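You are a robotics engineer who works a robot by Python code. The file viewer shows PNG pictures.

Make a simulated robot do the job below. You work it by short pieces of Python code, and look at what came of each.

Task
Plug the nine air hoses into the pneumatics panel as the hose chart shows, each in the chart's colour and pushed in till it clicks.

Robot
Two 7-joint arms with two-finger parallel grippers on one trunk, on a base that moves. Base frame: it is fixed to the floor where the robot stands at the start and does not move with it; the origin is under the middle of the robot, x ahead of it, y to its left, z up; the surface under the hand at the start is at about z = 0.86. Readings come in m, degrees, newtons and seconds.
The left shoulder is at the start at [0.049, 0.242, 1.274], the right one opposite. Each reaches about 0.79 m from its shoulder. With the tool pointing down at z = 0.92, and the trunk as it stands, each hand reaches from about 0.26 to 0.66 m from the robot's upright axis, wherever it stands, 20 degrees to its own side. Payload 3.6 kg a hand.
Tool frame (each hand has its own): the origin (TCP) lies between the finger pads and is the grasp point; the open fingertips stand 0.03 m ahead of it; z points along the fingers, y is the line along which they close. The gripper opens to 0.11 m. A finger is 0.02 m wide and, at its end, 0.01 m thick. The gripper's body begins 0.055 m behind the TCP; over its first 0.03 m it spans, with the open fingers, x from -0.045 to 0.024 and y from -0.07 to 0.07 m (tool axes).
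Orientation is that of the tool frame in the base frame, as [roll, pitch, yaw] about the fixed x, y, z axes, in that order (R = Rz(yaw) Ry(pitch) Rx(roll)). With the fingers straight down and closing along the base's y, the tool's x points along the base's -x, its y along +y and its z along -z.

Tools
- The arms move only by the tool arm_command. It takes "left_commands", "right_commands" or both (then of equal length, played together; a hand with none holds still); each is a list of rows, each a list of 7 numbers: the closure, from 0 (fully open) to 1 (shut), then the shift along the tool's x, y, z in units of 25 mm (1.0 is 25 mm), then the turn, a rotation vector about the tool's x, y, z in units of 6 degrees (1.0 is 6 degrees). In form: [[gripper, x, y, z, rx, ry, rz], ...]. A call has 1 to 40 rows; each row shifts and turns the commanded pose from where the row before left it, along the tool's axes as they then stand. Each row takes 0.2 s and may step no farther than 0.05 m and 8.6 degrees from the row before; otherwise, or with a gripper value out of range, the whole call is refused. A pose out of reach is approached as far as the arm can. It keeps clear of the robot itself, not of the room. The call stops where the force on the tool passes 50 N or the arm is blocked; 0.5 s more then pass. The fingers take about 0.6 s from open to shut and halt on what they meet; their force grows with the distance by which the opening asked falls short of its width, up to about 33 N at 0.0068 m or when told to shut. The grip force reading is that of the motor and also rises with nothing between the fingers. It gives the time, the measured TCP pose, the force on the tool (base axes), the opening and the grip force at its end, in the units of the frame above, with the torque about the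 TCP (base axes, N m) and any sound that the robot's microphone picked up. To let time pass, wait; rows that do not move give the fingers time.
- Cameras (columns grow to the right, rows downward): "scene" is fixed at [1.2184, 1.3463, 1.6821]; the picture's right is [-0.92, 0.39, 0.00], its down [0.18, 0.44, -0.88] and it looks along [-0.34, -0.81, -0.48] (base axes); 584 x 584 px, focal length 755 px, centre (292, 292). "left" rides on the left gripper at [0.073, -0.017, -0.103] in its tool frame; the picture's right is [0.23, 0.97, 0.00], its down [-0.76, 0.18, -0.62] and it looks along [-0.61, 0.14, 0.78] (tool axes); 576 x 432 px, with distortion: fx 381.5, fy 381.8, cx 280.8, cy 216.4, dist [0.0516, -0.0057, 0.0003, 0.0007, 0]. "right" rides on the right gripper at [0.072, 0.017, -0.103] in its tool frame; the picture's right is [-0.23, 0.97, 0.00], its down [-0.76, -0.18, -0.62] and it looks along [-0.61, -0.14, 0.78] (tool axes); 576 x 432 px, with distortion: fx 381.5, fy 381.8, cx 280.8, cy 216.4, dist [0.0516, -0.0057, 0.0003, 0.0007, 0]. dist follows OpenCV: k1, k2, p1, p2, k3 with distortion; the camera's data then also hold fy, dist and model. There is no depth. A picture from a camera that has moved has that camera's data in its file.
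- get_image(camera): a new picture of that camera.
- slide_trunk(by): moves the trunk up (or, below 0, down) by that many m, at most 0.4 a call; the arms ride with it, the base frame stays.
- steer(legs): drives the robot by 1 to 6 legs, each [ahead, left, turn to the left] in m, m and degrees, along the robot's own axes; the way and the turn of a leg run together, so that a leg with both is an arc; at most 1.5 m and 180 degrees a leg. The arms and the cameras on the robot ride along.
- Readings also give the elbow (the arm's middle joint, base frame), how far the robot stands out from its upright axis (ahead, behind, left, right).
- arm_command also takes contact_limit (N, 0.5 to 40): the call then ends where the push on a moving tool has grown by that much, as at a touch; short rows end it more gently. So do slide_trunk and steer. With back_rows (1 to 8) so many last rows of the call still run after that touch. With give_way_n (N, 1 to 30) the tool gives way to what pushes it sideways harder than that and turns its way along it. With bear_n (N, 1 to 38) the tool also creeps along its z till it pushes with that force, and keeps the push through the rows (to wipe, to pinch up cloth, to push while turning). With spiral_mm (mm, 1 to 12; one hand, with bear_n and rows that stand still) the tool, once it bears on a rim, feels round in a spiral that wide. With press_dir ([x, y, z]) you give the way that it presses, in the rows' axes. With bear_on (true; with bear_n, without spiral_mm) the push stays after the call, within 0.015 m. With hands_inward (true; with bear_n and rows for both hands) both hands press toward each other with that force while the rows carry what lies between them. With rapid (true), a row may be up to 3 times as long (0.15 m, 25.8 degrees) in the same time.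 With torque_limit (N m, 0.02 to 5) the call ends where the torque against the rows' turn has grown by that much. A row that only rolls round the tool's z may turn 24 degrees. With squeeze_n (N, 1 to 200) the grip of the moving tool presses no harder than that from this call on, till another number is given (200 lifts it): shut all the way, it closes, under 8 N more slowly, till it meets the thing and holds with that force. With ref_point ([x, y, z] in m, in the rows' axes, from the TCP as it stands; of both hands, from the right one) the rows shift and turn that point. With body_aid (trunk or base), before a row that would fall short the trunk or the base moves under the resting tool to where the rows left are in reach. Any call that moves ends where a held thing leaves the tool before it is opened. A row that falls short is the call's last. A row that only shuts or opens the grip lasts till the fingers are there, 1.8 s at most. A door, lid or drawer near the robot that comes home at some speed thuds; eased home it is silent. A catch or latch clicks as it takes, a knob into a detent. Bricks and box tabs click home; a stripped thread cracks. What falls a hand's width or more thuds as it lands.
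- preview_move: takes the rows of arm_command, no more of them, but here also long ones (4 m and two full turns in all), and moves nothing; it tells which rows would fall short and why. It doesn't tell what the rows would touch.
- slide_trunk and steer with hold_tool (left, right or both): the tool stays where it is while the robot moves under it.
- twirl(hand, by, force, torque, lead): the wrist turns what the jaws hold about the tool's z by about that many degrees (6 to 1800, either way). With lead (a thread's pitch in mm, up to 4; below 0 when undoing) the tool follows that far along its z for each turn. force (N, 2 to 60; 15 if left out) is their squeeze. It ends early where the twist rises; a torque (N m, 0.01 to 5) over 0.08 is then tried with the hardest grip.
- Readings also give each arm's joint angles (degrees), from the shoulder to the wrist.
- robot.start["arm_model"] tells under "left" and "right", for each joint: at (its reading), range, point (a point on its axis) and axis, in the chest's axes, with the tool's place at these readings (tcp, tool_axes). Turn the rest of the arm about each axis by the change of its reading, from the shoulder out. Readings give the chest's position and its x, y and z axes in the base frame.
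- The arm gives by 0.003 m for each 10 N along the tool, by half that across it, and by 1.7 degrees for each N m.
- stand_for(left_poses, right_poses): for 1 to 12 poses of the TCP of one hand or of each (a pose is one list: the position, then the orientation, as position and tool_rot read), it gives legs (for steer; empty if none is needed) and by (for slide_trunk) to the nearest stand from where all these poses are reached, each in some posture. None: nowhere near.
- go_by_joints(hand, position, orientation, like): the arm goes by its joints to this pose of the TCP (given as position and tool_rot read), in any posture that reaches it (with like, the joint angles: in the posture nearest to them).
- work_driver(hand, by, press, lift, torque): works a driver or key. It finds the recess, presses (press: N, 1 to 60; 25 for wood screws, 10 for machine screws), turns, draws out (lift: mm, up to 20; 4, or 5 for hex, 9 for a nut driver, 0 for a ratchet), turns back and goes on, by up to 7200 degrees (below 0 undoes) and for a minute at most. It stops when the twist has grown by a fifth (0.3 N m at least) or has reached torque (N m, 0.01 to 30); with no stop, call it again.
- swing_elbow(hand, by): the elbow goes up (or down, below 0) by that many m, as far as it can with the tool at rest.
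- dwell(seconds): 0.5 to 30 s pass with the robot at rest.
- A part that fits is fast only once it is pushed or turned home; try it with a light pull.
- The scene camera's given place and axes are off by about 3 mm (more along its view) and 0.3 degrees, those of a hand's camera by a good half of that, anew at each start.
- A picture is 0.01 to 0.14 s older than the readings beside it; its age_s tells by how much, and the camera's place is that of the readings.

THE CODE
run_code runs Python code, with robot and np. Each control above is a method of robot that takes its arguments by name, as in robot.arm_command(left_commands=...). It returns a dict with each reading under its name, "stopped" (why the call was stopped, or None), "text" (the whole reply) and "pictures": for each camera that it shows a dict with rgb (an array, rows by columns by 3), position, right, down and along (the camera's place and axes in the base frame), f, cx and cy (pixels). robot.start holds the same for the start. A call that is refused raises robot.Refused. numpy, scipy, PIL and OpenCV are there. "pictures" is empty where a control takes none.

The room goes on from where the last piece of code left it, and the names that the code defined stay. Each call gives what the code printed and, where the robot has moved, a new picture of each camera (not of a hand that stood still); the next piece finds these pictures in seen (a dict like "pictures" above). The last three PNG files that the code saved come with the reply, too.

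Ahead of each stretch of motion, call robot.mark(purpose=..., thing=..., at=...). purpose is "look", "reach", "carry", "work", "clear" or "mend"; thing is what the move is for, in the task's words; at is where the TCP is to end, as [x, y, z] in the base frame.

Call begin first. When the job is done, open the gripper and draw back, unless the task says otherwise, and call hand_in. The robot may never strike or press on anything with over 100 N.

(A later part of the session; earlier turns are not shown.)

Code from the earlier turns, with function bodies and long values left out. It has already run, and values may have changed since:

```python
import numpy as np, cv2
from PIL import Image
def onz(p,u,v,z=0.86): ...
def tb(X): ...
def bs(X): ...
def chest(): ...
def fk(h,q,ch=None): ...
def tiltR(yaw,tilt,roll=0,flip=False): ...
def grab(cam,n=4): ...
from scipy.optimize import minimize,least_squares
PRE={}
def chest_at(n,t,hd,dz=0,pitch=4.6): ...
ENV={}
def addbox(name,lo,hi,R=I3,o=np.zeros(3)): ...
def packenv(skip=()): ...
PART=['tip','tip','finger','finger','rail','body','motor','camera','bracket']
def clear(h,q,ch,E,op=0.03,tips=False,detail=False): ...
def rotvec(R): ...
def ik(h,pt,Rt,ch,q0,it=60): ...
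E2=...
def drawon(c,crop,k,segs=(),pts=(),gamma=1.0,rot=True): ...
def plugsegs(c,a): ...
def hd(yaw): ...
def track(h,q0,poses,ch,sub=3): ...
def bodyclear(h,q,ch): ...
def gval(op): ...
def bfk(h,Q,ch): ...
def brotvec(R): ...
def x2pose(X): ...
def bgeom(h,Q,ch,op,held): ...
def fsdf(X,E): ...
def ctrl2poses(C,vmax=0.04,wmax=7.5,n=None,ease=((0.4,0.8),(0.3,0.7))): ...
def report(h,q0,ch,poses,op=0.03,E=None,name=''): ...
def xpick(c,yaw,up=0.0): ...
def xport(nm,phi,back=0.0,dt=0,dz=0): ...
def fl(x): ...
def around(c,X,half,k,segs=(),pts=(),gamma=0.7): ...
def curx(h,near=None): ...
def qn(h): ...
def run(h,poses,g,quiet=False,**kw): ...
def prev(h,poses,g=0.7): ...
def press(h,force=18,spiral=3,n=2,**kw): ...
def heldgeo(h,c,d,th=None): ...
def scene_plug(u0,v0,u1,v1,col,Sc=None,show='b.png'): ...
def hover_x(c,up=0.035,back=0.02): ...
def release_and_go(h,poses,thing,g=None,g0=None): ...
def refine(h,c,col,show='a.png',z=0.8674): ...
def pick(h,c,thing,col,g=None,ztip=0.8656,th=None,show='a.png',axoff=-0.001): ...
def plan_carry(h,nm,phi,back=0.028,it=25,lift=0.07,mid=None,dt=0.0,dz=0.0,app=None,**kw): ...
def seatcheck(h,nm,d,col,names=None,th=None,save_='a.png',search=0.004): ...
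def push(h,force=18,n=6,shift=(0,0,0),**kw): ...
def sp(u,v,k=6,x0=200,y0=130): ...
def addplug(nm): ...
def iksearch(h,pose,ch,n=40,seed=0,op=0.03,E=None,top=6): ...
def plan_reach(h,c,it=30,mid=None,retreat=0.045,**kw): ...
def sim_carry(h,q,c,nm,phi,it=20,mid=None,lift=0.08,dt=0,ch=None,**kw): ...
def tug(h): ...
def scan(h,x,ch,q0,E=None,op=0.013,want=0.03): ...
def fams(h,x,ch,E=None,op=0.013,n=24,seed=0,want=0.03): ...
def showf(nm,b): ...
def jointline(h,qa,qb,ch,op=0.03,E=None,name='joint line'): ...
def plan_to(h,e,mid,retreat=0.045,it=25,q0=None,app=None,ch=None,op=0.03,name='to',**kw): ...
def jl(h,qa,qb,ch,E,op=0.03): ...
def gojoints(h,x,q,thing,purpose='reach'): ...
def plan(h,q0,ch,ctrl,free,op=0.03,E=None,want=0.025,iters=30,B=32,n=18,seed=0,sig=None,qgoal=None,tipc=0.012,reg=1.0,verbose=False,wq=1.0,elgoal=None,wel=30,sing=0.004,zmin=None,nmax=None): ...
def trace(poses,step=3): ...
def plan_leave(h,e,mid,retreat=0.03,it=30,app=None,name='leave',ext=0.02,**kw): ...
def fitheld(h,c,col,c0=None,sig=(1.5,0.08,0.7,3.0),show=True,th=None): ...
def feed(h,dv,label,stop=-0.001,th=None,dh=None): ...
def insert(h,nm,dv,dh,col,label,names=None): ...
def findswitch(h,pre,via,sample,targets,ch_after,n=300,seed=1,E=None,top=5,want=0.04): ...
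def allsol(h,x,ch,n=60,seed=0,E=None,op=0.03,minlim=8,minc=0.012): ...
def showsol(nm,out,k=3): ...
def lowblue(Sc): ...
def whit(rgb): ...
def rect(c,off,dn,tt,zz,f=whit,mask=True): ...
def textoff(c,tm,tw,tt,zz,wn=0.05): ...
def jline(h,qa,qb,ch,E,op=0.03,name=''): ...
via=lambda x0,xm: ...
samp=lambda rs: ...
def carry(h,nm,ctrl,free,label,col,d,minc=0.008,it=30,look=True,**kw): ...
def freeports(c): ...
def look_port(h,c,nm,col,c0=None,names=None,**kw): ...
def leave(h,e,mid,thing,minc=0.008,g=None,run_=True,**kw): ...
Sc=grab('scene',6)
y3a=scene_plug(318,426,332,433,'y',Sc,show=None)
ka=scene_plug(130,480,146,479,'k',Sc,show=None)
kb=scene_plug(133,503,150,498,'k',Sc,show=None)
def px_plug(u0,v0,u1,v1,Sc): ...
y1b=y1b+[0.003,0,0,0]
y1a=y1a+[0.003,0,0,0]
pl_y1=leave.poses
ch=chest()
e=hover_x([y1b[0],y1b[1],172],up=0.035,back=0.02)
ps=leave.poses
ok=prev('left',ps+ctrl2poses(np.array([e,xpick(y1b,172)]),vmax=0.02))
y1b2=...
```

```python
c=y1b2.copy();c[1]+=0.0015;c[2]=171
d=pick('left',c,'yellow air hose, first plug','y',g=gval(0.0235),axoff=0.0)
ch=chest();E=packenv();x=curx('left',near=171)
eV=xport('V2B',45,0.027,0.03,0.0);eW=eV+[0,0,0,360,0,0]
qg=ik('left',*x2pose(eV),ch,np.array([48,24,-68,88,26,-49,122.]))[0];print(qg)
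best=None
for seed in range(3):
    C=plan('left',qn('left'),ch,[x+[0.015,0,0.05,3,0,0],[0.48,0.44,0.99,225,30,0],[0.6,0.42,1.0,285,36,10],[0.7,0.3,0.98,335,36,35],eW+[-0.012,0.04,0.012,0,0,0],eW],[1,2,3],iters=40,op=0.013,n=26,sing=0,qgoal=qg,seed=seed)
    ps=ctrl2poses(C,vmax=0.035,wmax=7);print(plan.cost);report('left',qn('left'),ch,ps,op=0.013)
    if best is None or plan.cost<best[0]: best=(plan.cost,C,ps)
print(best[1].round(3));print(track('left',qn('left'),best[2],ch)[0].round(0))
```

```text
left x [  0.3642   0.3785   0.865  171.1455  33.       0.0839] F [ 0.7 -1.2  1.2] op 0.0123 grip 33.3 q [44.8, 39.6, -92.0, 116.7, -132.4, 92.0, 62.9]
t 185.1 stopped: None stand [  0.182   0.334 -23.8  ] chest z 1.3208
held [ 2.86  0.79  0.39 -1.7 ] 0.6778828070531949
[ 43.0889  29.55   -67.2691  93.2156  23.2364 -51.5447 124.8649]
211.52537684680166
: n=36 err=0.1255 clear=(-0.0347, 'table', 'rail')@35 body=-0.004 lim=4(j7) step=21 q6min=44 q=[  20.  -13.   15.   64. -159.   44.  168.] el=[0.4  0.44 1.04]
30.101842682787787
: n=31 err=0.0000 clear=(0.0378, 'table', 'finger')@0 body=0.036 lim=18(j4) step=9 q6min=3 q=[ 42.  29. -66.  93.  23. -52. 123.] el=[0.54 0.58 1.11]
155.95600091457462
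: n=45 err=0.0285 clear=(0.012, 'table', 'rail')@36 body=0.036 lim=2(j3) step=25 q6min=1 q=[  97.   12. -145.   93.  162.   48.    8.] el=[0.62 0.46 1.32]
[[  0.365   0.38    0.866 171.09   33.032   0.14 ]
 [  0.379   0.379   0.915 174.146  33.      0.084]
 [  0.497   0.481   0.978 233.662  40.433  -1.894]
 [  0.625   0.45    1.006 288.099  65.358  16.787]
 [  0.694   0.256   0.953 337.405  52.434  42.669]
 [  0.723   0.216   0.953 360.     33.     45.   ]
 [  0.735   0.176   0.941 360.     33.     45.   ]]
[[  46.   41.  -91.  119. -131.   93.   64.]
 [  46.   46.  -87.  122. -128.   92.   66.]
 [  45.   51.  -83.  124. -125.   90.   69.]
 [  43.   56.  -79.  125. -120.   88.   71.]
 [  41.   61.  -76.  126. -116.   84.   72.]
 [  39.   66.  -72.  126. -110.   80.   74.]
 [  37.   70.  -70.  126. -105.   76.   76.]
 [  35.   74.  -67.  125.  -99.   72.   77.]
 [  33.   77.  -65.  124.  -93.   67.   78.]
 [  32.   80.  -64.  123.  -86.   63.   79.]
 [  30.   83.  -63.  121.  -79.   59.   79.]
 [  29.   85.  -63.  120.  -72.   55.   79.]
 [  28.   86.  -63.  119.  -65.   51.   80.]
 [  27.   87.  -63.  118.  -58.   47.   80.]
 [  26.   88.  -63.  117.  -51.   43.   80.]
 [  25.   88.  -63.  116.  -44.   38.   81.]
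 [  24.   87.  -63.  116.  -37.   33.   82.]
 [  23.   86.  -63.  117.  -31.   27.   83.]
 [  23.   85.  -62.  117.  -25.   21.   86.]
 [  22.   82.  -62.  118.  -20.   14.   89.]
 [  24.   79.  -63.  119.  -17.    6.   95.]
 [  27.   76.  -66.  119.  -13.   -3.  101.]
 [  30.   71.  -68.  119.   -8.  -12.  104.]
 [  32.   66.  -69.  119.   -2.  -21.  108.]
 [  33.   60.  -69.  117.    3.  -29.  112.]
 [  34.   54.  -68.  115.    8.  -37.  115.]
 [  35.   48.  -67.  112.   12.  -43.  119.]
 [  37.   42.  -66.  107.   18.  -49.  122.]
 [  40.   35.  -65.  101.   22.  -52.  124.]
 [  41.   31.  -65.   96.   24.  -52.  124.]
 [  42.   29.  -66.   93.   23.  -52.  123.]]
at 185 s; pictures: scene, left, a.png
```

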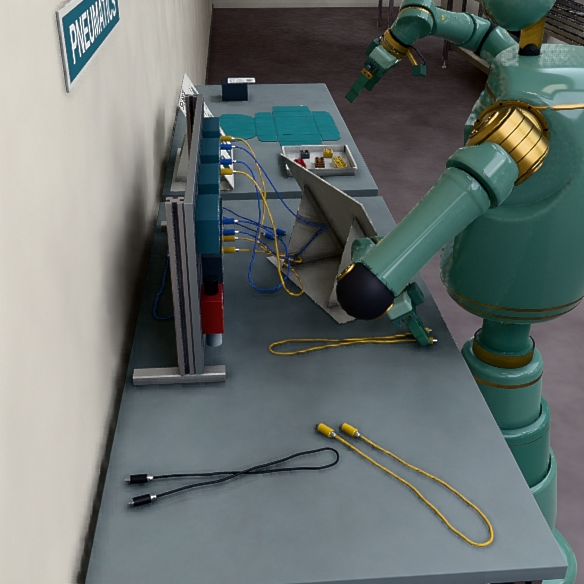

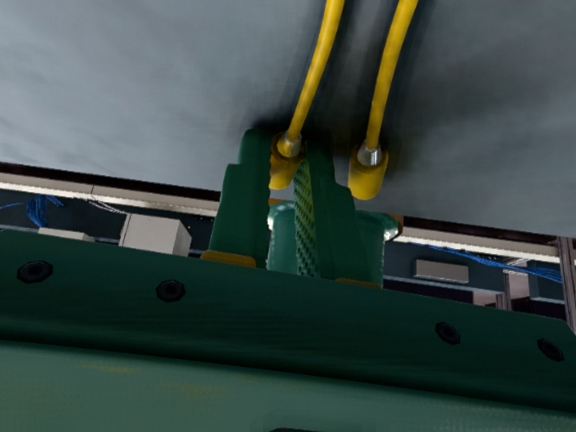

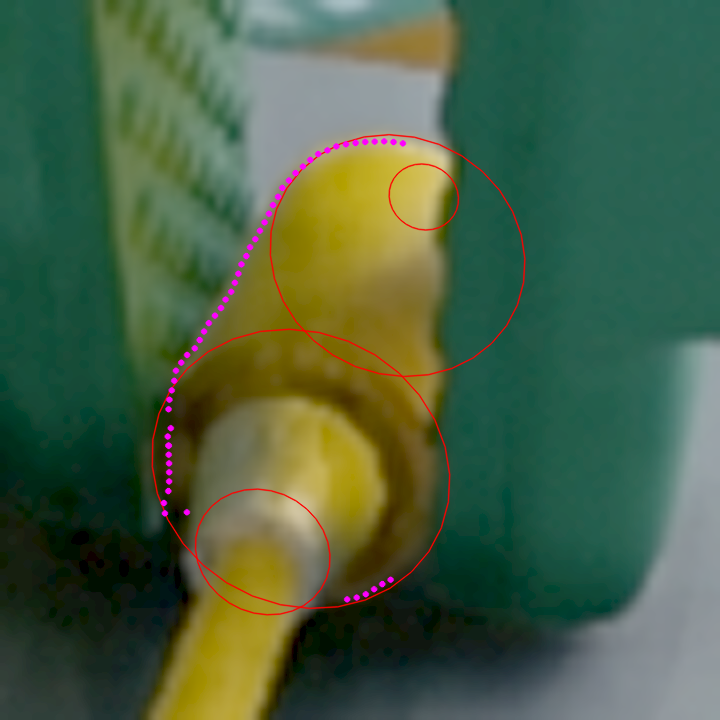

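```python
ps=best[2];Qm=track('left',qn('left'),ps,ch)[0]
print([(i,)+clear('left',q,ch,E,0.013,detail=True) for i,q in enumerate(Qm)][18:])
if prev('left',ps,1):
    robot.mark(purpose='carry',thing='yellow air hose to valve 2 B',at=fl(ps[-1][0]))
    o=run('left',ps[:24],1);print(Qm[23].round(0))
    if not o['stopped'] and qn('left')[5]<-8:
        rest=ps[24:];report('left',qn('left'),chest(),rest,op=0.013)
        cl=[clear('left',q,chest(),E,0.013).min() for q in track('left',qn('left'),rest,chest())[0]]
        if min(cl)>0.012:
            o=run('left',rest,1);r_=look_port('left',grab('left',3),'V2B','y',d)
```

```text
[(18, 0.1175, 'air', 'rail'), (19, 0.1106, 'air', 'rail'), (20, 0.1036, 'air', 'rail'), (21, 0.0973, 'air', 'rail'), (22, 0.093, 'air', 'rail'), (23, 0.0916, 'air', 'rail'), (24, 0.0906, 'air', 'rail'), (25, 0.0844, 'valves', 'finger'), (26, 0.0756, 'valves', 'finger'), (27, 0.0663, 'valves', 'finger'), (28, 0.0547, 'valves', 'finger'), (29, 0.047, 'valves', 'finger'), (30, 0.0441, 'valves', 'finger')]
left x [  0.6662   0.3333   0.976  -42.2796  56.5356  32.206 ] F [ 0.4 -0.2  0.8] op 0.0119 grip 32.9 q [31.6, 66.5, -68.9, 119.3, -2.3, -20.4, 107.9]
t 190.4 stopped: None stand [  0.182   0.334 -23.8  ] chest z 1.3208
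[ 32.  66. -69. 119.  -2. -21. 108.]
: n=7 err=0.0000 clear=(0.0441, 'valves', 'finger')@6 body=0.140 lim=27(j4) step=9 q6min=29 q=[ 42.  29. -66.  93.  23. -52. 123.] el=[0.54 0.58 1.11]
left x [ 0.7367  0.1752  0.9426  0.1886 33.1289 44.8419] F [0.4 0.5 0.7] op 0.0119 grip 32.6 q [41.8, 29.1, -64.7, 94.0, 24.0, -52.9, 122.9]
t 192.4 stopped: None stand [  0.182   0.334 -23.8  ] chest z 1.3167
{'V2A': (25.2, 1.0, [-0.2, 1.5]), 'V2B': (15.1, 0.69, [-0.2, 1.8])}
off [ 1.0163 -0.6305  1.4053] res 0.01 held [ 3.04  0.79  0.37 -0.96] 0.78 axis [ 0.9999 -0.0067 -0.0074] nose->port mm [ 13.61 -32.05  -1.43]
at 192 s; pictures: scene, left, a.png
```

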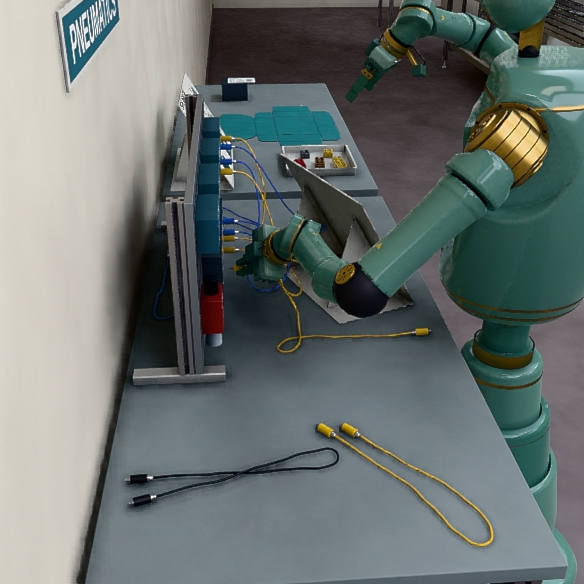

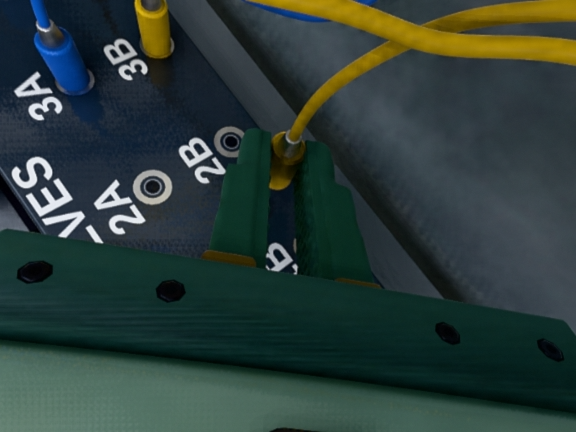

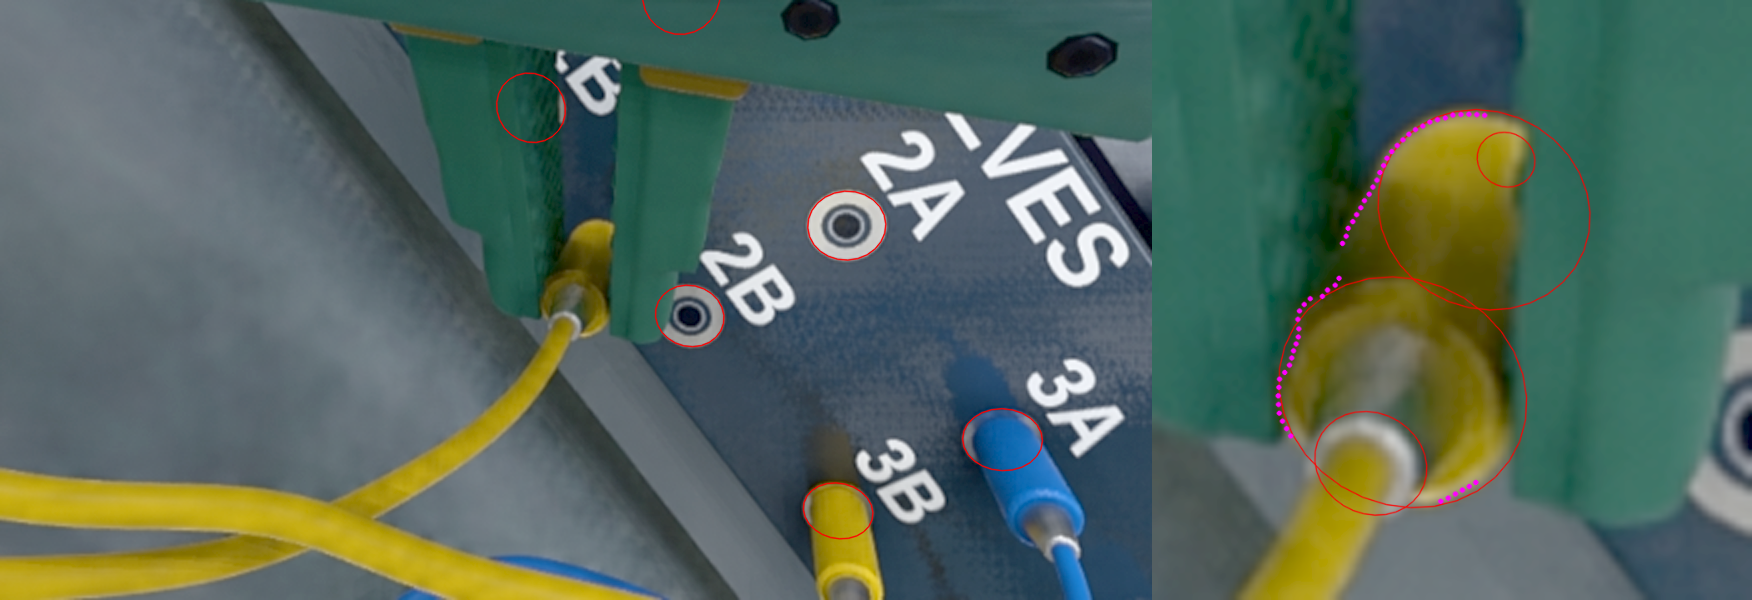

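```python
dv,dh,off=r_
ok=insert('left','V2B',dv,dh,'y','yellow air hose into valve 2 B',names=['V2A','V1B']);print(ok)
Sc=grab('scene',4)
Image.fromarray(drawon(Sc,(180,130,450,400),4,gamma=0.7,rot=False)).save('b.png')
```

```text
left x [ 0.7499  0.143   0.9415  0.0697 32.8722 44.9252] F [-1.8 -1.4 -1.3] op 0.0119 grip 32.8 q [44.7, 23.5, -64.9, 86.3, 25.2, -51.3, 120.2]
t 193.8 stopped: None stand [  0.182   0.334 -23.8  ] chest z 1.3167
left x [ 0.7563  0.1425  0.9421  0.1277 32.5611 44.9237] F [-8.7  0.7 -2.3] op 0.0123 grip 33.1 q [45.8, 23.4, -65.2, 84.6, 26.7, -49.9, 118.7]
t 195.4 stopped: None stand [  0.182   0.334 -23.8  ] chest z 1.3174
  >> heard: snap
left x [ 0.7564  0.1424  0.942   0.1755 33.2025 44.7164] F [ 2.9 -1.9 -2. ] op 0.0123 grip 33.0 q [45.1, 23.2, -64.6, 85.0, 25.5, -50.7, 119.4]
t 196.1 stopped: None stand [  0.182   0.334 -23.8  ] chest z 1.3163
{'V2A': (32.4, 0.95)} off [-0.  -1.7 -0.4] nose->port mm [-6.59 -0.32 -1.32] axis [ 1.    -0.006 -0.009]
True
at 196 s; pictures: scene, left, a.png, b.png
```

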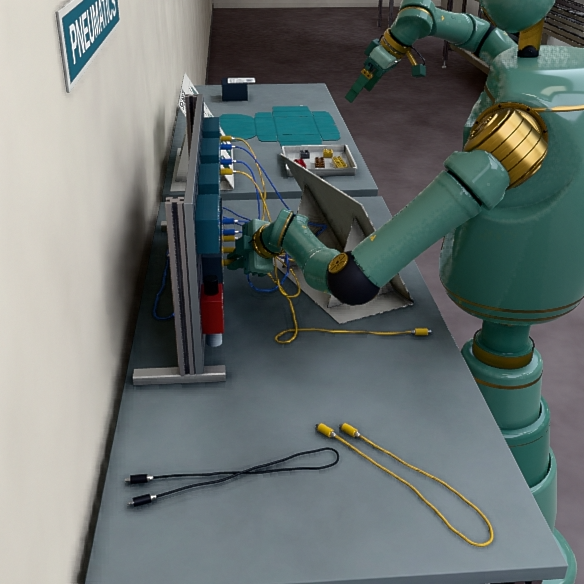

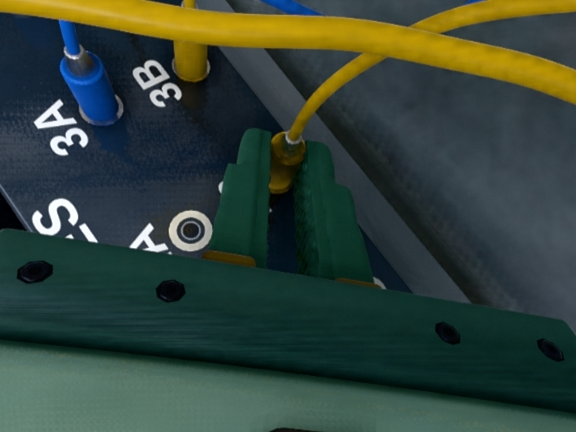

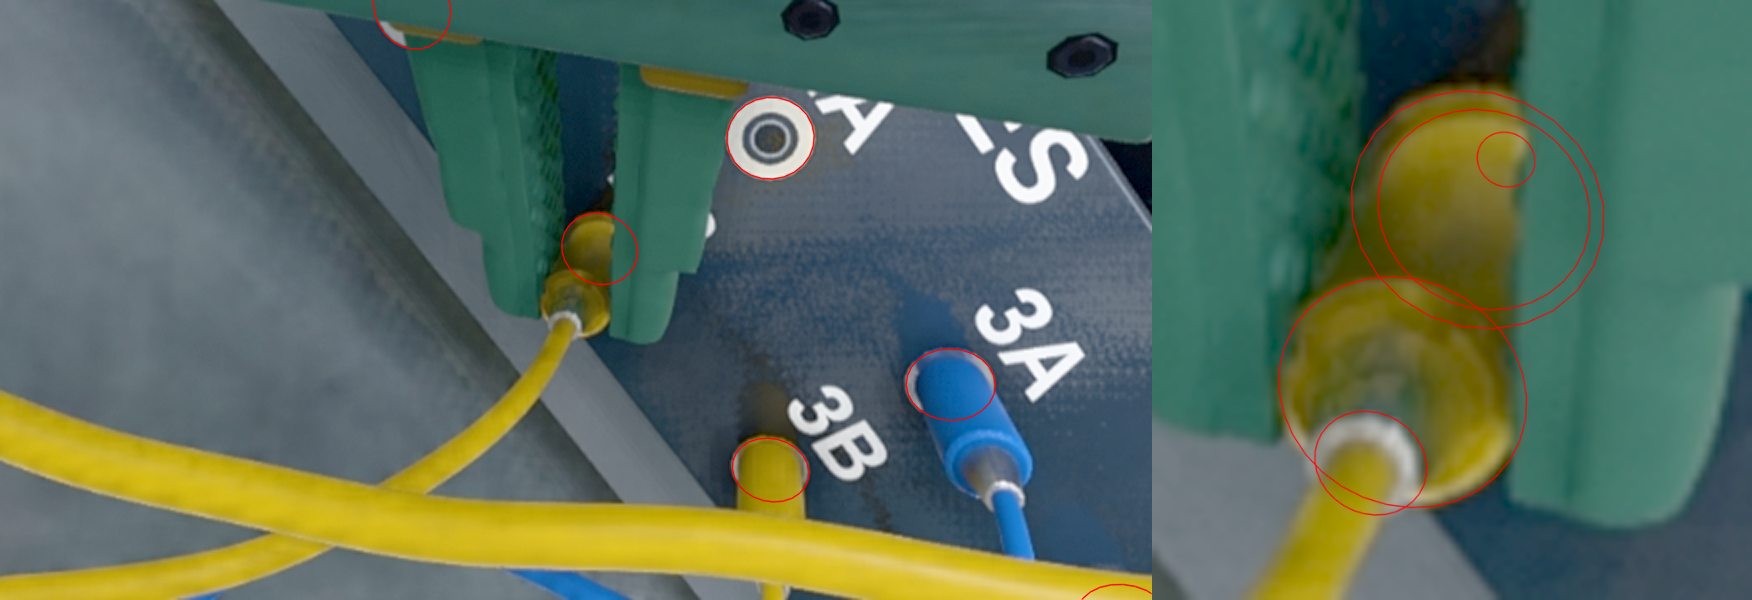

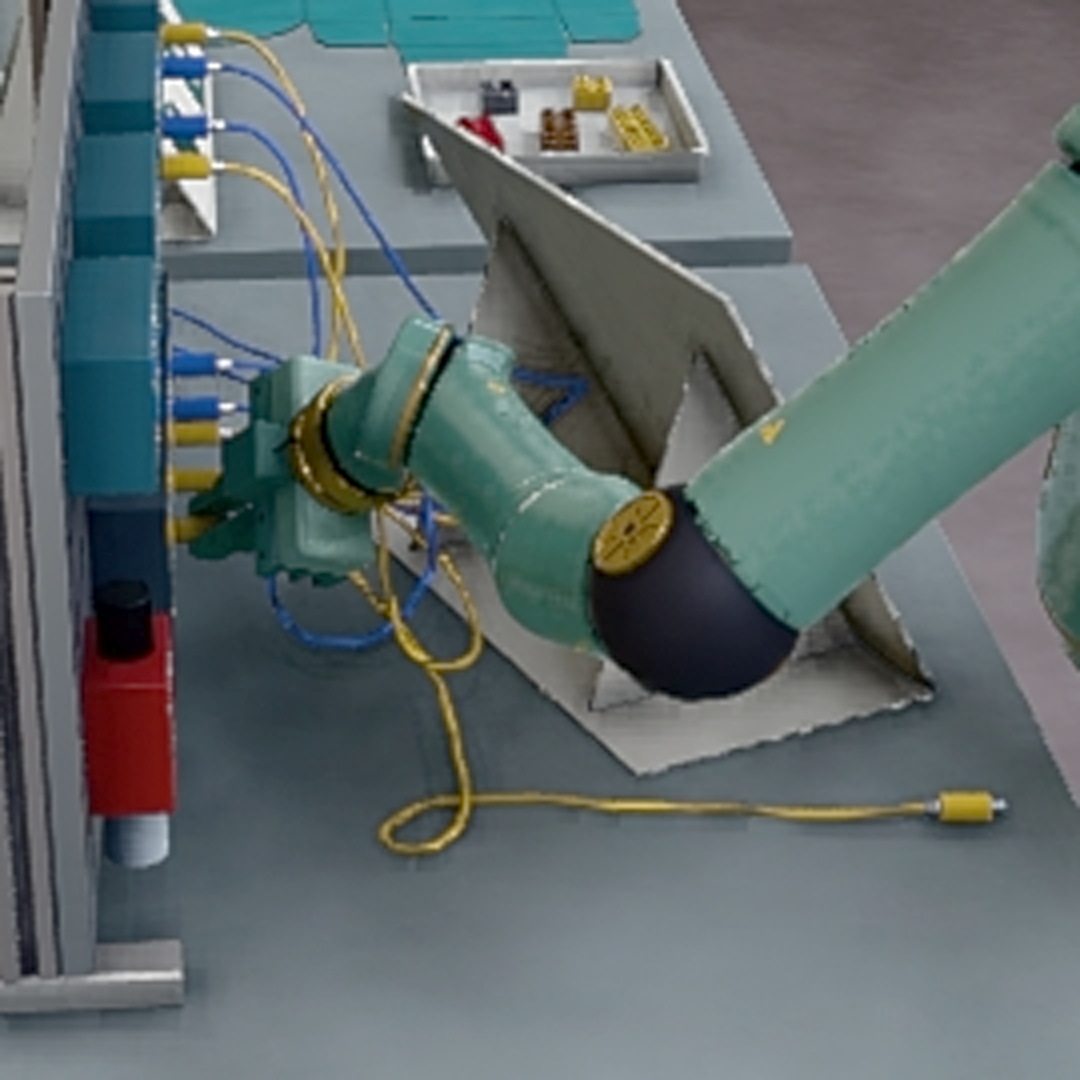

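```python
e=hover_x(y3a,up=0.035,back=0.02)
showsol('y3a',allsol('left',xpick(y3a,y3a[2]),chest(),n=50),k=3)
leave('left',e,[[0.69,0.33,1.0,-8,33,33],[0.63,0.56,1.0,-30,33,12]],'',run_=False,app=np.array([-0.005,0,0.035,3,0,0]),it=35,want=0.035)
ps=leave.poses;Q=track('left',qn('left'),ps+ctrl2poses(np.array([e,xpick(y3a,y3a[2])]),vmax=0.02),chest())[0];print(Q[::2].round(0))
```

```text
y3a
    [-24, 13, 45, 110, 86, -97, -32] lim 34 c 0.243 el [0.25 0.67 1.04]
    [-28, 18, 41, 110, 87, -90, -31] lim 34 c 0.243 el [0.24 0.7  1.06]
    [-32, 22, 38, 110, 87, -83, -31] lim 34 c 0.243 el [0.24 0.72 1.07]
    [-5, 96, -62, 110, 93, 12, -31] lim 34 c 0.243 el [0.46 0.82 1.32]
    [50, 96, -112, 110, 96, 6, -35] lim 34 c 0.243 el [0.43 0.83 1.31]
    [24, 95, -88, 110, 94, 9, -32] lim 34 c 0.243 el [0.44 0.83 1.32]
leave: n=18 err=0.0000 clear=(0.0245, 'plV2B', 'finger')@0 body=0.152 lim=14(j4) step=11 q6min=1 q=[  52.  104. -111.  115.   33.    2.   28.] el=[0.4  0.84 1.34]
[[  0.74    0.16    0.96    0.176  33.203  44.716]
 [  0.729   0.172   0.972   0.176  33.203  44.716]
 [  0.693   0.328   0.989 -17.462  31.153  40.385]
 [  0.632   0.551   0.977 -32.371  22.325   5.522]
 [  0.586   0.665   0.937 -46.26   33.      0.   ]
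 [  0.591   0.665   0.902 -49.26   33.      0.   ]]
[(0, 0.0241, 'plV2B')]
NOT RUN
[[  45.   24.  -64.   88.   26.  -53.  120.]
 [  43.   32.  -63.  100.   30.  -57.  121.]
 [  44.   48.  -66.  112.   40.  -51.  112.]
 [  47.   63.  -71.  119.   52.  -44.   96.]
 [  50.   76.  -75.  124.   65.  -42.   77.]
 [  49.   87.  -78.  128.   70.  -42.   61.]
 [  46.   98.  -82.  130.   65.  -35.   49.]
 [  43.  106.  -92.  128.   49.  -17.   38.]
 [  50.  106. -108.  118.   34.    1.   29.]
 [  56.  103. -115.  114.   34.    2.   28.]
 [  76.   99. -134.  111.   35.   -0.   27.]]
at 196 s; pictures: none, as the robot has not moved
```

```python
for k in ('sign','tray','footR','postR','wall','chart','chartbase','supR'): print(k,ENV[k][0].round(3),ENV[k][2].round(3))
b3a=np.array([0.625,-0.186,140.]);b3b=np.array([0.655,-0.160,129.])
Sc=grab('scene',6);Image.fromarray(around(Sc,bs([0.64,-0.17,0.867]),50,10,plugsegs(bs([*b3a[:2],0.8674]),hd(b3a[2]))+plugsegs(bs([*b3b[:2],0.8674]),hd(b3b[2])))).save('a.png')
for st in ((0.15,-0.1,-24),(0.12,-0.15,-24),(0.1,-0.2,-10),(0.05,-0.3,-10),(0.05,-0.45,0),(0.18,-0.08,-45),(0.2,-0.1,-60)):
    c_=chest_at(*st,dz=0.044,pitch=3.2)
    showsol(f'{st}',allsol('left',xpick(b3a,b3a[2]),c_,n=60,minc=0.0),k=2)
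```

```text
sign [ 0.84  -0.71   1.005] [0.12  0.19  0.145]
tray [ 0.455 -0.725  0.88 ] [0.125 0.125 0.02 ]
footR [ 0.857 -0.241  0.869] [0.085 0.015 0.009]
postR [ 0.842 -0.241  1.048] [0.015 0.015 0.17 ]
wall [1.245 0.    1.5  ] [0.255 3.    1.5  ]
chart [0.493 0.078 0.993] [0.003 0.184 0.154]
chartbase [0.512 0.086 0.862] [0.098 0.184 0.002]
supR [ 0.584 -0.001  0.956] [0.025 0.003 0.108]
(0.15, -0.1, -24)
(0.12, -0.15, -24)
(0.1, -0.2, -10)
(0.05, -0.3, -10)
(0.05, -0.45, 0)
(0.18, -0.08, -45)
(0.2, -0.1, -60)
at 196 s; pictures: a.png
```

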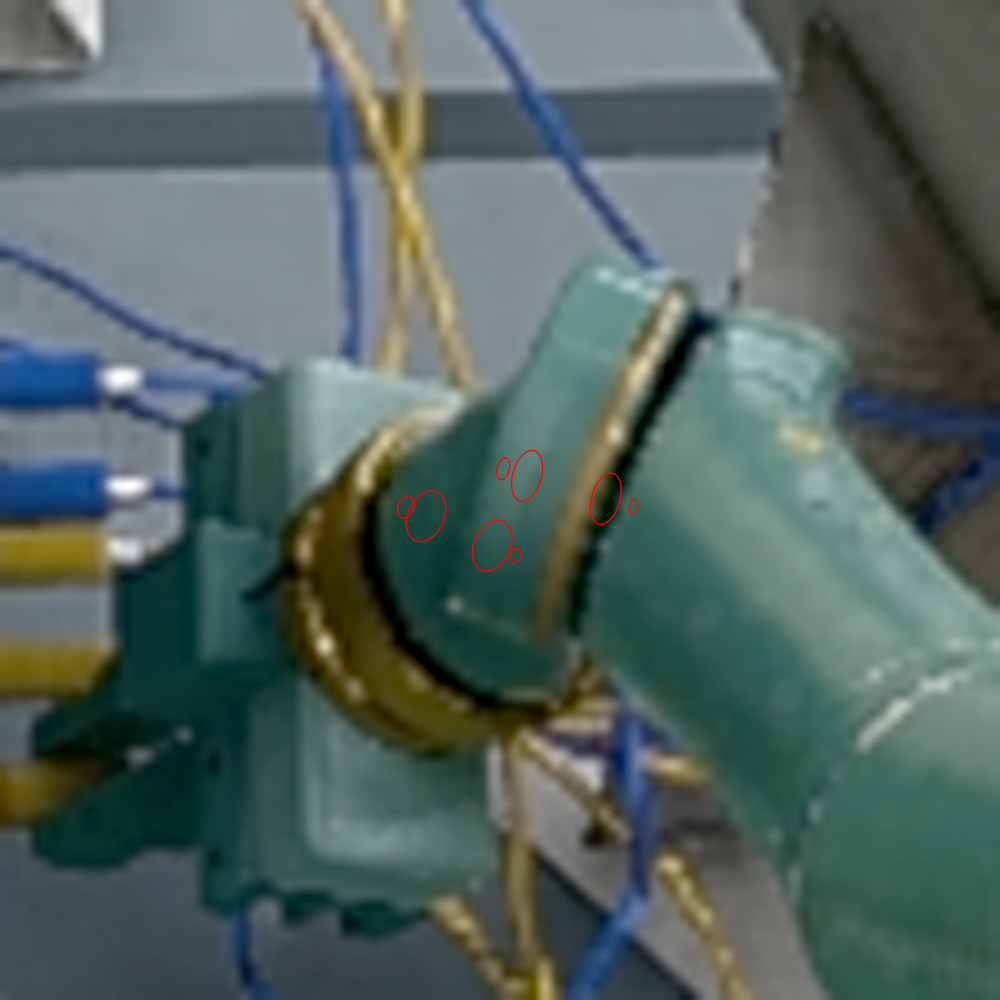

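```python
E=packenv(skip=('table',));rngL=PRE['left']['rng']
def bestsol(h,pose,ch,E,n=30,seed=0,op=0.03,seeds=()):
    rs=np.random.RandomState(seed);rng=PRE[h]['rng'];out=[]
    for k in range(n+len(seeds)):
        q0=np.array(seeds[k],float) if k<len(seeds) else np.r_[rs.uniform(-10,110),rs.uniform(0,90),rs.uniform(-130,40),rs.uniform(30,120),rs.uniform(-150,150,3)]
        q,e=ik(h,*pose,ch,q0,it=40)
        mg=np.minimum(q-rng[:,0],rng[:,1]-q).min();c=clear(h,q,ch,E,op,detail=True)
        out.append((min(mg,20)/20*0.03+min(c[0],0.03)*2+min(bodyclear(h,q,ch),0.03)-e*20,q,mg,c,e))
    out.sort(key=lambda x:-x[0]);return out
for st in ((0.12,-0.15,-24),(0.05,-0.3,-10),(0.05,-0.45,0),(0.2,-0.1,-60),(0.2,-0.45,0),(0.2,-0.7,20),(0.1,-0.6,0)):
    c_=chest_at(*st,dz=0.044,pitch=3.2);o_=bestsol('left',x2pose(xpick(b3a,140)),c_,E)[0]
    print(st,o_[1].round(0),round(o_[2]),o_[3],round(o_[4],4))
```

```text
(0.12, -0.15, -24) [ 76. -16. 145.  24.  -5. 103. -43.] 2 (0.0129, 'cyls', 'arm5') 0.0096
(0.05, -0.3, -10) [  65.    5.  -79.   27. -162.  133.  -56.] 2 (0.0513, 'plPUSHERB', 'arm5') 0.0588
(0.05, -0.45, 0) [ 78. -12. 145.  24. -19.  96. -62.] 2 (0.0719, 'chart', 'finger') 0.0661
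(0.2, -0.1, -60) [  24.   51.  -42.   92.  121. -126.  -89.] 38 (-0.0134, 'chart', 'arm12') 0.0
(0.2, -0.45, 0) [  53.   23.  -69.   63.  109. -141. -128.] 23 (0.0372, 'chart', 'arm9') 0.0
(0.2, -0.7, 20) [ 68. -12.  84.  24. -83. -94. 145.] 11 (0.0763, 'cyls', 'arm3') 0.0321
(0.1, -0.6, 0) [  73.   21. -112.   28. -123.  106.  -63.] 26 (0.0517, 'plPUSHERB', 'arm5') 0.0286
at 196 s; pictures: none, as the robot has not moved
```

```python
def legclear(st,legs=((0.34,-0.39),(0.34,0.90),(0.34,-0.56),(0.34,1.06))):
    V=np.array([[st[0]+0.17*np.cos(np.radians(st[2]+a)),st[1]+0.17*np.sin(np.radians(st[2]+a))] for a in(60,180,-60)]);o=9
    for L in legs:
        for i in range(3):
            a,b=V[i],V[(i+1)%3];s=np.clip((L-a)@(b-a)/((b-a)@(b-a)),0,1);o=min(o,np.linalg.norm(a+s*(b-a)-L)-0.115-0.025)
    return o
addbox('hosePB',[0.65,-0.165,1.02],[0.74,-0.10,1.14]);addbox('hosePB2',[0.60,-0.12,0.88],[0.69,-0.03,1.03]);addbox('hoseGR',[0.64,0.0,0.95],[0.74,0.10,1.14])
E=packenv(skip=('table',));res=[]
for n_ in(0.15,0.18,0.21):
  for t_ in(-0.12,-0.16,-0.2):
    for hd_ in(-25,-40,-55):
        st=(n_,t_,hd_)
        if legclear(st)<0.025: continue
        c_=chest_at(*st,dz=0.044,pitch=3.2);o_=bestsol('left',x2pose(xpick(b3a,140)),c_,E,n=6,seeds=[[70,30,-100,60,120,-110,-100],[70,30,-100,60,-120,110,0],[90,20,-120,60,-100,100,0],[50,40,-70,70,120,-130,-100]])[0]
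        res.append((o_[0],st,o_))
res.sort(key=lambda x:-x[0])
for s_,st,o_ in res[:10]: print(st,round(legclear(st),3),o_[1].round(0),round(o_[2]),o_[3],round(o_[4],4),tb(fk('left',o_[1],chest_at(*st,dz=0.044,pitch=3.2))[2][3]).round(2))
```

```text
(0.15, -0.2, -55) 0.04 [  46.  -19.   79.   91.  -26. -130.  170.] 2 (0.0302, 'hosePB', 'body') 0.0005 [ 0.44 -0.32  1.1 ]
(0.15, -0.16, -55) 0.072 [  54.  -21.   86.   86.  -38. -122.  170.] 2 (0.0302, 'hosePB', 'body') 0.0029 [ 0.44 -0.3   1.13]
(0.18, -0.12, -55) 0.088 [  92.   44. -145.   87.  144.  -68. -128.] 2 (-0.0046, 'hosePB', 'arm8') 0.0 [ 0.71 -0.1   1.29]
(0.18, -0.16, -55) 0.055 [  92.   51. -145.   92.  138.  -68. -126.] 2 (-0.0048, 'hosePB', 'arm8') 0.0 [ 0.71 -0.1   1.29]
(0.15, -0.12, -55) 0.105 [  91.   44. -145.   80.  148.  -72. -132.] 2 (-0.0052, 'hosePB', 'arm8') 0.0 [ 0.68 -0.1   1.29]
(0.15, -0.2, -40) 0.043 [  91.   32. -145.   76.  149.  -76. -137.] 2 (-0.0062, 'hosePB', 'arm8') 0.0 [ 0.65 -0.1   1.28]
(0.18, -0.16, -40) 0.045 [  91.   26. -145.   77.  151.  -74. -133.] 2 (-0.0071, 'hosePB', 'arm8') 0.0 [ 0.67 -0.09  1.28]
(0.21, -0.12, -40) 0.048 [  91.   20. -145.   76.  154.  -73. -130.] 2 (-0.008, 'hosePB', 'arm8') 0.0 [ 0.69 -0.09  1.28]
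(0.15, -0.16, -40) 0.068 [  89.   26. -145.   69.  155.  -79. -137.] 2 (-0.0092, 'hosePB', 'arm8') 0.0 [ 0.64 -0.1   1.28]
(0.18, -0.12, -40) 0.071 [  89.   20. -145.   69.  158.  -77. -133.] 2 (-0.0106, 'hosePB', 'arm8') 0.0 [ 0.66 -0.09  1.27]
at 196 s; pictures: none, as the robot has not moved
```

```python
def bscan(h,poses,ch,E,B=60,op=0.03,seed=0,it=45,seeds=None):
    """batched ik from random seeds for each pose; gives best (score,q,margin,clear,body,err,index)"""
    rs=np.random.RandomState(seed);rng=PRE[h]['rng'];n=len(poses)
    Pt=np.repeat(np.array([p for p,R in poses]),B,0);Rt=np.repeat(np.array([R for p,R in poses]),B,0)
    Q=np.c_[rs.uniform(-10,120,n*B),rs.uniform(-10,90,n*B),rs.uniform(-135,40,n*B),rs.uniform(40,120,n*B),rs.uniform(-150,150,(n*B,3))]
    if seeds is not None: Q=np.array(seeds,float)[rs.randint(len(seeds),size=n*B)]+rs.randn(n*B,7)*[20,15,25,10,20,15,20]
    for k in range(it):
        p,R,pts,axs=bfk(h,Q,ch);J=np.concatenate([np.cross(axs,p[:,None]-pts),axs],2).transpose(0,2,1)
        e=np.concatenate([Pt-p,brotvec(Rt@R.transpose(0,2,1))],1)
        dq=np.degrees(np.einsum('bij,bi->bj',J,np.linalg.solve(J@J.transpose(0,2,1)+2e-4*np.eye(6),e[...,None])[...,0]))
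        Q=np.clip(Q+dq*np.minimum(1,20/(np.abs(dq).max(1)+1e-9))[:,None],rng[:,0]+2,rng[:,1]-2)
    G,rr,p,R=bgeom(h,Q,ch,op,None);err=np.abs(np.concatenate([Pt-p,brotvec(Rt@R.transpose(0,2,1))],1)).max(1)
    cl=(fsdf(G,E).reshape(len(Q),-1)-rr).min(1);Gc=(G-ch[0])@ch[1]
    bc=(np.sqrt(Gc[...,0]**2+Gc[...,1]**2+(Gc[...,2]-np.clip(Gc[...,2],-0.25,-0.03))**2)-0.175-rr)[:,:-3].min(1)
    mg=np.minimum(Q-rng[:,0],rng[:,1]-Q).min(1);mg=np.minimum(mg,(Q[:,3]-24)*1.0)
    sc=np.minimum(mg,20)/20*0.03+np.minimum(cl,0.035)*2+np.minimum(bc,0.03)-err*20
    o=np.argsort(-sc);return [(sc[i],Q[i],mg[i],cl[i],bc[i],err[i],i//B) for i in o[:8]]
def sh(r): return f'q={r[1].round(0).astype(int).tolist()} m={r[2]:.0f} c={r[3]:.3f} b={r[4]:.3f} e={r[5]:.3f} #{r[6]}'
for k in ('hosePB','hosePB2','hoseGR'): HOSE=globals().setdefault('HOSE',{});HOSE[k]=ENV.pop(k) if k in ENV else HOSE[k]
E=packenv(skip=('table',))
def ppose(P,R): return bs(P)-R[:,2]*0.03,R
lay=[ppose([0.5,0.52,0.867],tiltR(y,t_)) for y in(0,45,90,135) for t_ in(0,25)]
for st in ((0.182,0.334,-23.8),(0.2,0.42,-15),(0.2,0.42,0),(0.21,0.38,10),(0.21,0.33,25),(0.2,0.5,20)):
    c_=chest_at(*st,dz=0.044,pitch=3.2);print(st)
    print('  R lay',sh(bscan('right',lay,c_,E,B=25)[0]))
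    for nm,x in (('V2A',xport('V2A',40)),('V1B',xport('V1B',45)),('GATEA',xport('GATEA',10)),('ka',xpick(ka,ka[2])),('kb',xpick(kb,kb[2]))):
        print('  L',nm,sh(bscan('left',[x2pose(x)],c_,E,B=60)[0]))
```

```text
(0.182, 0.334, -23.8)
  R lay q=[36, -21, -94, 67, 46, -80, 51] m=2 c=0.019 b=-0.039 e=0.055 #3
  L V2A q=[37, 16, -44, 91, 33, -69, 102] m=39 c=0.017 b=0.147 e=0.000 #0
  L V1B q=[27, 26, -41, 95, 31, -53, 97] m=49 c=0.017 b=0.167 e=0.000 #0
  L GATEA q=[85, 70, -82, 125, 84, -92, 113] m=19 c=0.017 b=0.194 e=0.000 #0
  L ka q=[28, 55, -29, 49, 70, -44, 24] m=25 c=0.088 b=0.278 e=0.000 #0
  L kb q=[50, 20, 81, 46, -10, -59, -19] m=22 c=0.091 b=0.216 e=0.000 #0
(0.2, 0.42, -15)
  R lay q=[89, -21, -138, 87, 87, -22, 17] m=2 c=0.026 b=0.018 e=0.000 #5
  L V2A q=[78, -1, -106, 65, 43, -46, 141] m=22 c=0.017 b=0.152 e=0.000 #0
  L V1B q=[67, 12, -99, 75, 24, -42, 144] m=28 c=0.017 b=0.171 e=0.000 #0
  L GATEA q=[100, 40, -99, 114, 85, -90, 123] m=30 c=0.017 b=0.155 e=0.000 #0
  L ka q=[43, 45, -49, 57, 56, -51, 47] m=33 c=0.088 b=0.257 e=0.000 #0
  L kb q=[42, 5, 49, 57, 143, 65, 151] m=21 c=0.091 b=0.147 e=0.000 #0
(0.2, 0.42, 0)
  R lay q=[89, -10, -137, 82, -61, 34, 101] m=10 c=0.059 b=0.106 e=0.000 #7
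  L V2A q=[66, -21, -88, 35, -151, 38, -99] m=2 c=-0.015 b=0.066 e=0.067 #0
  L V1B q=[57, -10, -82, 52, 35, -34, 103] m=13 c=0.017 b=0.088 e=0.000 #0
  L GATEA q=[55, 3, -42, 97, 68, -129, 99] m=26 c=0.017 b=0.143 e=0.000 #0
  L ka q=[64, 2, 63, 11, -39, -40, -2] m=-13 c=0.091 b=0.184 e=0.003 #0
  L kb q=[64, 4, 57, 11, -43, -40, 15] m=-13 c=0.093 b=0.190 e=0.002 #0
(0.21, 0.38, 10)
  R lay q=[73, 5, -114, 87, 103, -52, -32] m=28 c=0.032 b=0.086 e=0.000 #7
  L V2A q=[61, -21, -81, 39, -154, 40, -111] m=2 c=-0.019 b=0.056 e=0.109 #0
  L V1B q=[61, -15, -92, 49, -149, 27, -98] m=8 c=0.017 b=0.076 e=0.000 #0
  L GATEA q=[84, 13, -80, 93, 82, -93, 100] m=36 c=0.017 b=0.141 e=0.000 #0
  L ka q=[66, 1, 13, 4, 3, -40, 1] m=-20 c=0.127 b=0.177 e=0.035 #0
  L kb q=[65, 4, -26, 8, 27, -42, 24] m=-16 c=0.123 b=0.173 e=0.032 #0
(0.21, 0.33, 25)
  R lay q=[71, 1, -109, 87, -137, 85, -86] m=24 c=0.040 b=0.092 e=0.000 #0
  L V2A q=[57, -21, -83, 48, -150, 44, -122] m=2 c=0.014 b=0.047 e=0.133 #0
  L V1B q=[54, -21, -79, 35, 69, -29, 50] m=2 c=0.004 b=0.039 e=0.089 #0
  L GATEA q=[90, 0, -87, 78, -138, 78, -142] m=23 c=0.017 b=0.161 e=0.000 #0
  L ka q=[67, -12, 36, 9, 146, 45, 146] m=-15 c=0.140 b=0.138 e=0.092 #0
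  L kb q=[68, -5, -16, 6, 15, -43, 19] m=-18 c=0.140 b=0.149 e=0.095 #0
(0.2, 0.5, 20)
  R lay q=[81, 20, -126, 116, 79, -72, 103] m=21 c=0.086 b=0.032 e=0.000 #2
  L V2A q=[53, -21, -78, 43, 36, -54, 97] m=2 c=0.011 b=0.039 e=0.331 #0
  L V1B q=[54, -21, -87, 35, 40, -33, 90] m=2 c=0.011 b=0.037 e=0.249 #0
  L GATEA q=[93, -21, -90, 57, -138, 78, -134] m=2 c=0.007 b=0.090 e=0.033 #0
  L ka q=[66, -17, 28, 6, 135, 41, 170] m=-18 c=0.140 b=0.117 e=0.059 #0
  L kb q=[59, -11, -28, 24, 12, -56, 45] m=0 c=0.140 b=0.109 e=0.056 #0
at 196 s; pictures: none, as the robot has not moved
```

```python
print(PART)
E=packenv(skip=('table',))
lay=[ppose([0.49,0.50,0.867],tiltR(y,t_)) for y in(45,90,135) for t_ in(0,25)]
for st in ((0.21,0.37,-10),(0.21,0.40,-10),(0.21,0.37,-4),(0.21,0.40,-5),(0.21,0.34,0)):
    c_=chest_at(*st,dz=0.044,pitch=3.2);print(st)
    print('  R lay',sh(bscan('right',lay,c_,E,B=30)[0]))
    for nm,x in (('V2A',xport('V2A',40)),('kb',xpick(kb,kb[2])),('y3a',xpick(y3a,y3a[2])),('y1a',xpick(y1a,190))):
        print('  L',nm,sh(bscan('left',[x2pose(x)],c_,E,B=80)[0]))
```

```text
['tip', 'tip', 'finger', 'finger', 'rail', 'body', 'motor', 'camera', 'bracket']
(0.21, 0.37, -10)
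  R lay q=[84, -18, -133, 89, -121, 31, -164] m=5 c=0.003 b=0.051 e=0.000 #3
  L V2A q=[70, 3, -94, 73, 40, -51, 131] m=26 c=0.017 b=0.156 e=0.000 #0
  L kb q=[44, 41, -40, 47, 52, -53, 46] m=23 c=0.091 b=0.248 e=0.000 #0
  L y3a q=[-21, 25, 18, 114, 78, -85, -22] m=30 c=0.140 b=0.155 e=0.000 #0
  L y1a q=[61, 19, -110, 108, -117, 71, 88] m=36 c=0.050 b=0.006 e=0.000 #0
(0.21, 0.4, -10)
  R lay q=[82, -15, -129, 76, 128, -46, -57] m=8 c=0.015 b=0.074 e=0.000 #5
  L V2A q=[71, -3, -95, 65, 41, -49, 130] m=20 c=0.017 b=0.139 e=0.000 #0
  L kb q=[36, 25, -3, 51, 30, -64, 36] m=27 c=0.091 b=0.199 e=0.000 #0
  L y3a q=[-19, 22, 14, 116, 73, -86, -19] m=28 c=0.140 b=0.140 e=0.000 #0
  L y1a q=[24, 13, -68, 104, 99, -121, -44] m=36 c=0.050 b=0.008 e=0.000 #0
(0.21, 0.37, -4)
  R lay q=[87, -19, -137, 76, 140, -36, -62] m=4 c=0.041 b=0.081 e=0.000 #5
  L V2A q=[69, -5, -93, 65, 42, -47, 122] m=18 c=0.017 b=0.128 e=0.000 #0
  L kb q=[66, 2, 94, 32, -50, -41, -17] m=8 c=0.091 b=0.185 e=0.000 #0
  L y3a q=[-9, 14, 18, 111, 76, -100, -25] m=33 c=0.140 b=0.100 e=0.000 #0
  L y1a q=[22, 12, -66, 104, 102, -129, -45] m=35 c=0.050 b=0.005 e=0.000 #0
(0.21, 0.4, -5)
  R lay q=[87, -14, -134, 81, 131, -37, -58] m=9 c=0.039 b=0.075 e=0.000 #5
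  L V2A q=[68, -10, -91, 57, 42, -47, 119] m=13 c=0.017 b=0.108 e=0.000 #0
  L kb q=[65, -4, 91, 41, -45, -43, -18] m=17 c=0.091 b=0.164 e=0.000 #0
  L y3a q=[-13, 23, 8, 113, 72, -88, -18] m=31 c=0.140 b=0.140 e=0.000 #0
  L y1a q=[38, 12, -84, 100, 102, -105, -48] m=35 c=0.050 b=0.008 e=0.000 #0
(0.21, 0.34, 0)
  R lay q=[76, -12, -121, 74, -89, 50, 109] m=11 c=0.010 b=0.103 e=0.000 #5
  L V2A q=[68, -5, -92, 66, 43, -46, 117] m=18 c=0.017 b=0.128 e=0.000 #0
  L kb q=[56, 19, -14, 22, 32, -48, 20] m=-2 c=0.103 b=0.209 e=0.012 #0
  L y3a q=[-5, 17, 16, 105, 78, -102, -27] m=39 c=0.140 b=0.114 e=0.000 #0
  L y1a q=[61, 16, -110, 105, -116, 77, 77] m=37 c=0.050 b=0.008 e=0.000 #0
at 196 s; pictures: none, as the robot has not moved
```

```python
E=packenv();b4a=np.array([0.917,-0.09,0.867]);rngR=PRE['right']['rng']
def evalq(v,q,flip,tgt=b4a,op=0.03,ret=False):
    st=v[:3];c_=chest_at(*st,dz=v[3],pitch=4.6-32*v[3]);pose=ppose(tgt,tiltR(v[4],v[5],v[6],flip))
    G,rr,p,R=bgeom('right',q[None],c_,op,None);d_=fsdf(G,E2)-rr
    e=np.r_[pose[0]-p[0],rotvec(pose[1]@R[0].T)*0.1]
    return d_,e,c_
E2=packenv(skip=('table',))
def opt(v0,q0,flip,tgt=b4a,bnds=None):
    sc=np.r_[0.02,0.03,10,0.05,5,8,5,[15]*7]
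    def un(z): y=np.r_[v0,q0]+z*sc;return y[:7],y[7:]
    lo=np.r_[0.15,-0.25,20,-0.08,78,25,-6,rngR[:,0]+15];hi=np.r_[0.22,-0.05,95,0.12,102,66,6,rngR[:,1]-15];lo[10]=40
    if bnds: 
        for i,(a,b) in bnds.items(): lo[i]=a;hi[i]=b
    y0=np.r_[v0,q0]
    def f(z):
        v,q=un(z);d_,e,c_=evalq(v,q,flip,tgt);sm=np.log(np.exp(-d_*400).sum())/400
        return (sm+max(0,0.035-legclear(v[:3]))*3+(e**2).sum()*300)*100
    o=minimize(f,np.zeros(14),method='SLSQP',bounds=list(zip((lo-y0)/sc,(hi-y0)/sc)),options=dict(maxiter=120,eps=2e-3))
    v,q=un(o.x);c_=evalq(v,q,flip,tgt)[2];q,e=ik('right',*ppose(tgt,tiltR(v[4],v[5],v[6],flip)),c_,q)
    return clear('right',q,c_,E,0.03,detail=True),v,q,e
res=[]
for flip in (True,False):
    c_=chest_at(0.22,-0.15,60,dz=0.044,pitch=3.2)
    cand=bscan('right',[ppose(b4a,tiltR(90,t_,0,flip)) for t_ in(40,50,60)],c_,E2,B=120)
    for r in cand[:5]:
        o_=opt(np.array([0.22,-0.15,60,0.044,90,(40,50,60)[r[6]],0]),r[1],flip);res.append((o_,flip))
        print(flip,o_[0],o_[1].round(3).tolist(),o_[2].round(0).astype(int).tolist(),round(o_[3],4))
```

```text
True (0.0137, 'postR', 'arm4') [0.22, -0.15, 59.632, 0.046, 89.34, 51.359, -0.425] [-3, 61, -13, 55, -55, 56, -116] 0.0
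True (0.0138, 'wall', 'rail') [0.22, -0.149, 59.702, 0.048, 89.562, 50.448, -0.278] [-4, 58, -6, 55, -65, 59, -113] 0.0
True (0.014, 'wall', 'rail') [0.22, -0.148, 59.276, 0.048, 89.044, 51.646, -0.079] [-3, 60, -11, 54, -59, 58, -115] 0.0
True (0.0141, 'wall', 'rail') [0.22, -0.148, 59.591, 0.046, 89.358, 50.683, -0.404] [-5, 56, 0, 55, -72, 61, -111] 0.0
True (0.014, 'postR', 'arm3') [0.22, -0.148, 59.152, 0.047, 89.271, 51.198, -0.435] [-3, 50, 9, 54, -86, 67, -111] 0.0
False (0.011, 'postR', 'arm6') [0.22, -0.155, 58.489, 0.04, 89.056, 44.27, -0.437] [-2, 60, -7, 62, -77, 56, 82] 0.0
False (0.0105, 'postR', 'arm6') [0.22, -0.156, 58.341, 0.043, 89.154, 44.161, -0.301] [2, 65, -22, 61, -62, 50, 79] 0.0
False (0.0117, 'postR', 'arm6') [0.22, -0.159, 58.273, 0.047, 88.988, 45.249, 0.322] [6, 66, -27, 58, -56, 49, 75] 0.0
False (0.0118, 'postR', 'arm6') [0.22, -0.156, 57.825, 0.045, 89.295, 45.214, -0.051] [6, 66, -28, 59, -57, 49, 75] 0.0
False (0.0103, 'postR', 'arm4') [0.22, -0.156, 57.663, 0.046, 88.979, 45.208, -0.299] [7, 66, -29, 59, -55, 48, 75] 0.0
at 196 s; pictures: none, as the robot has not moved
```

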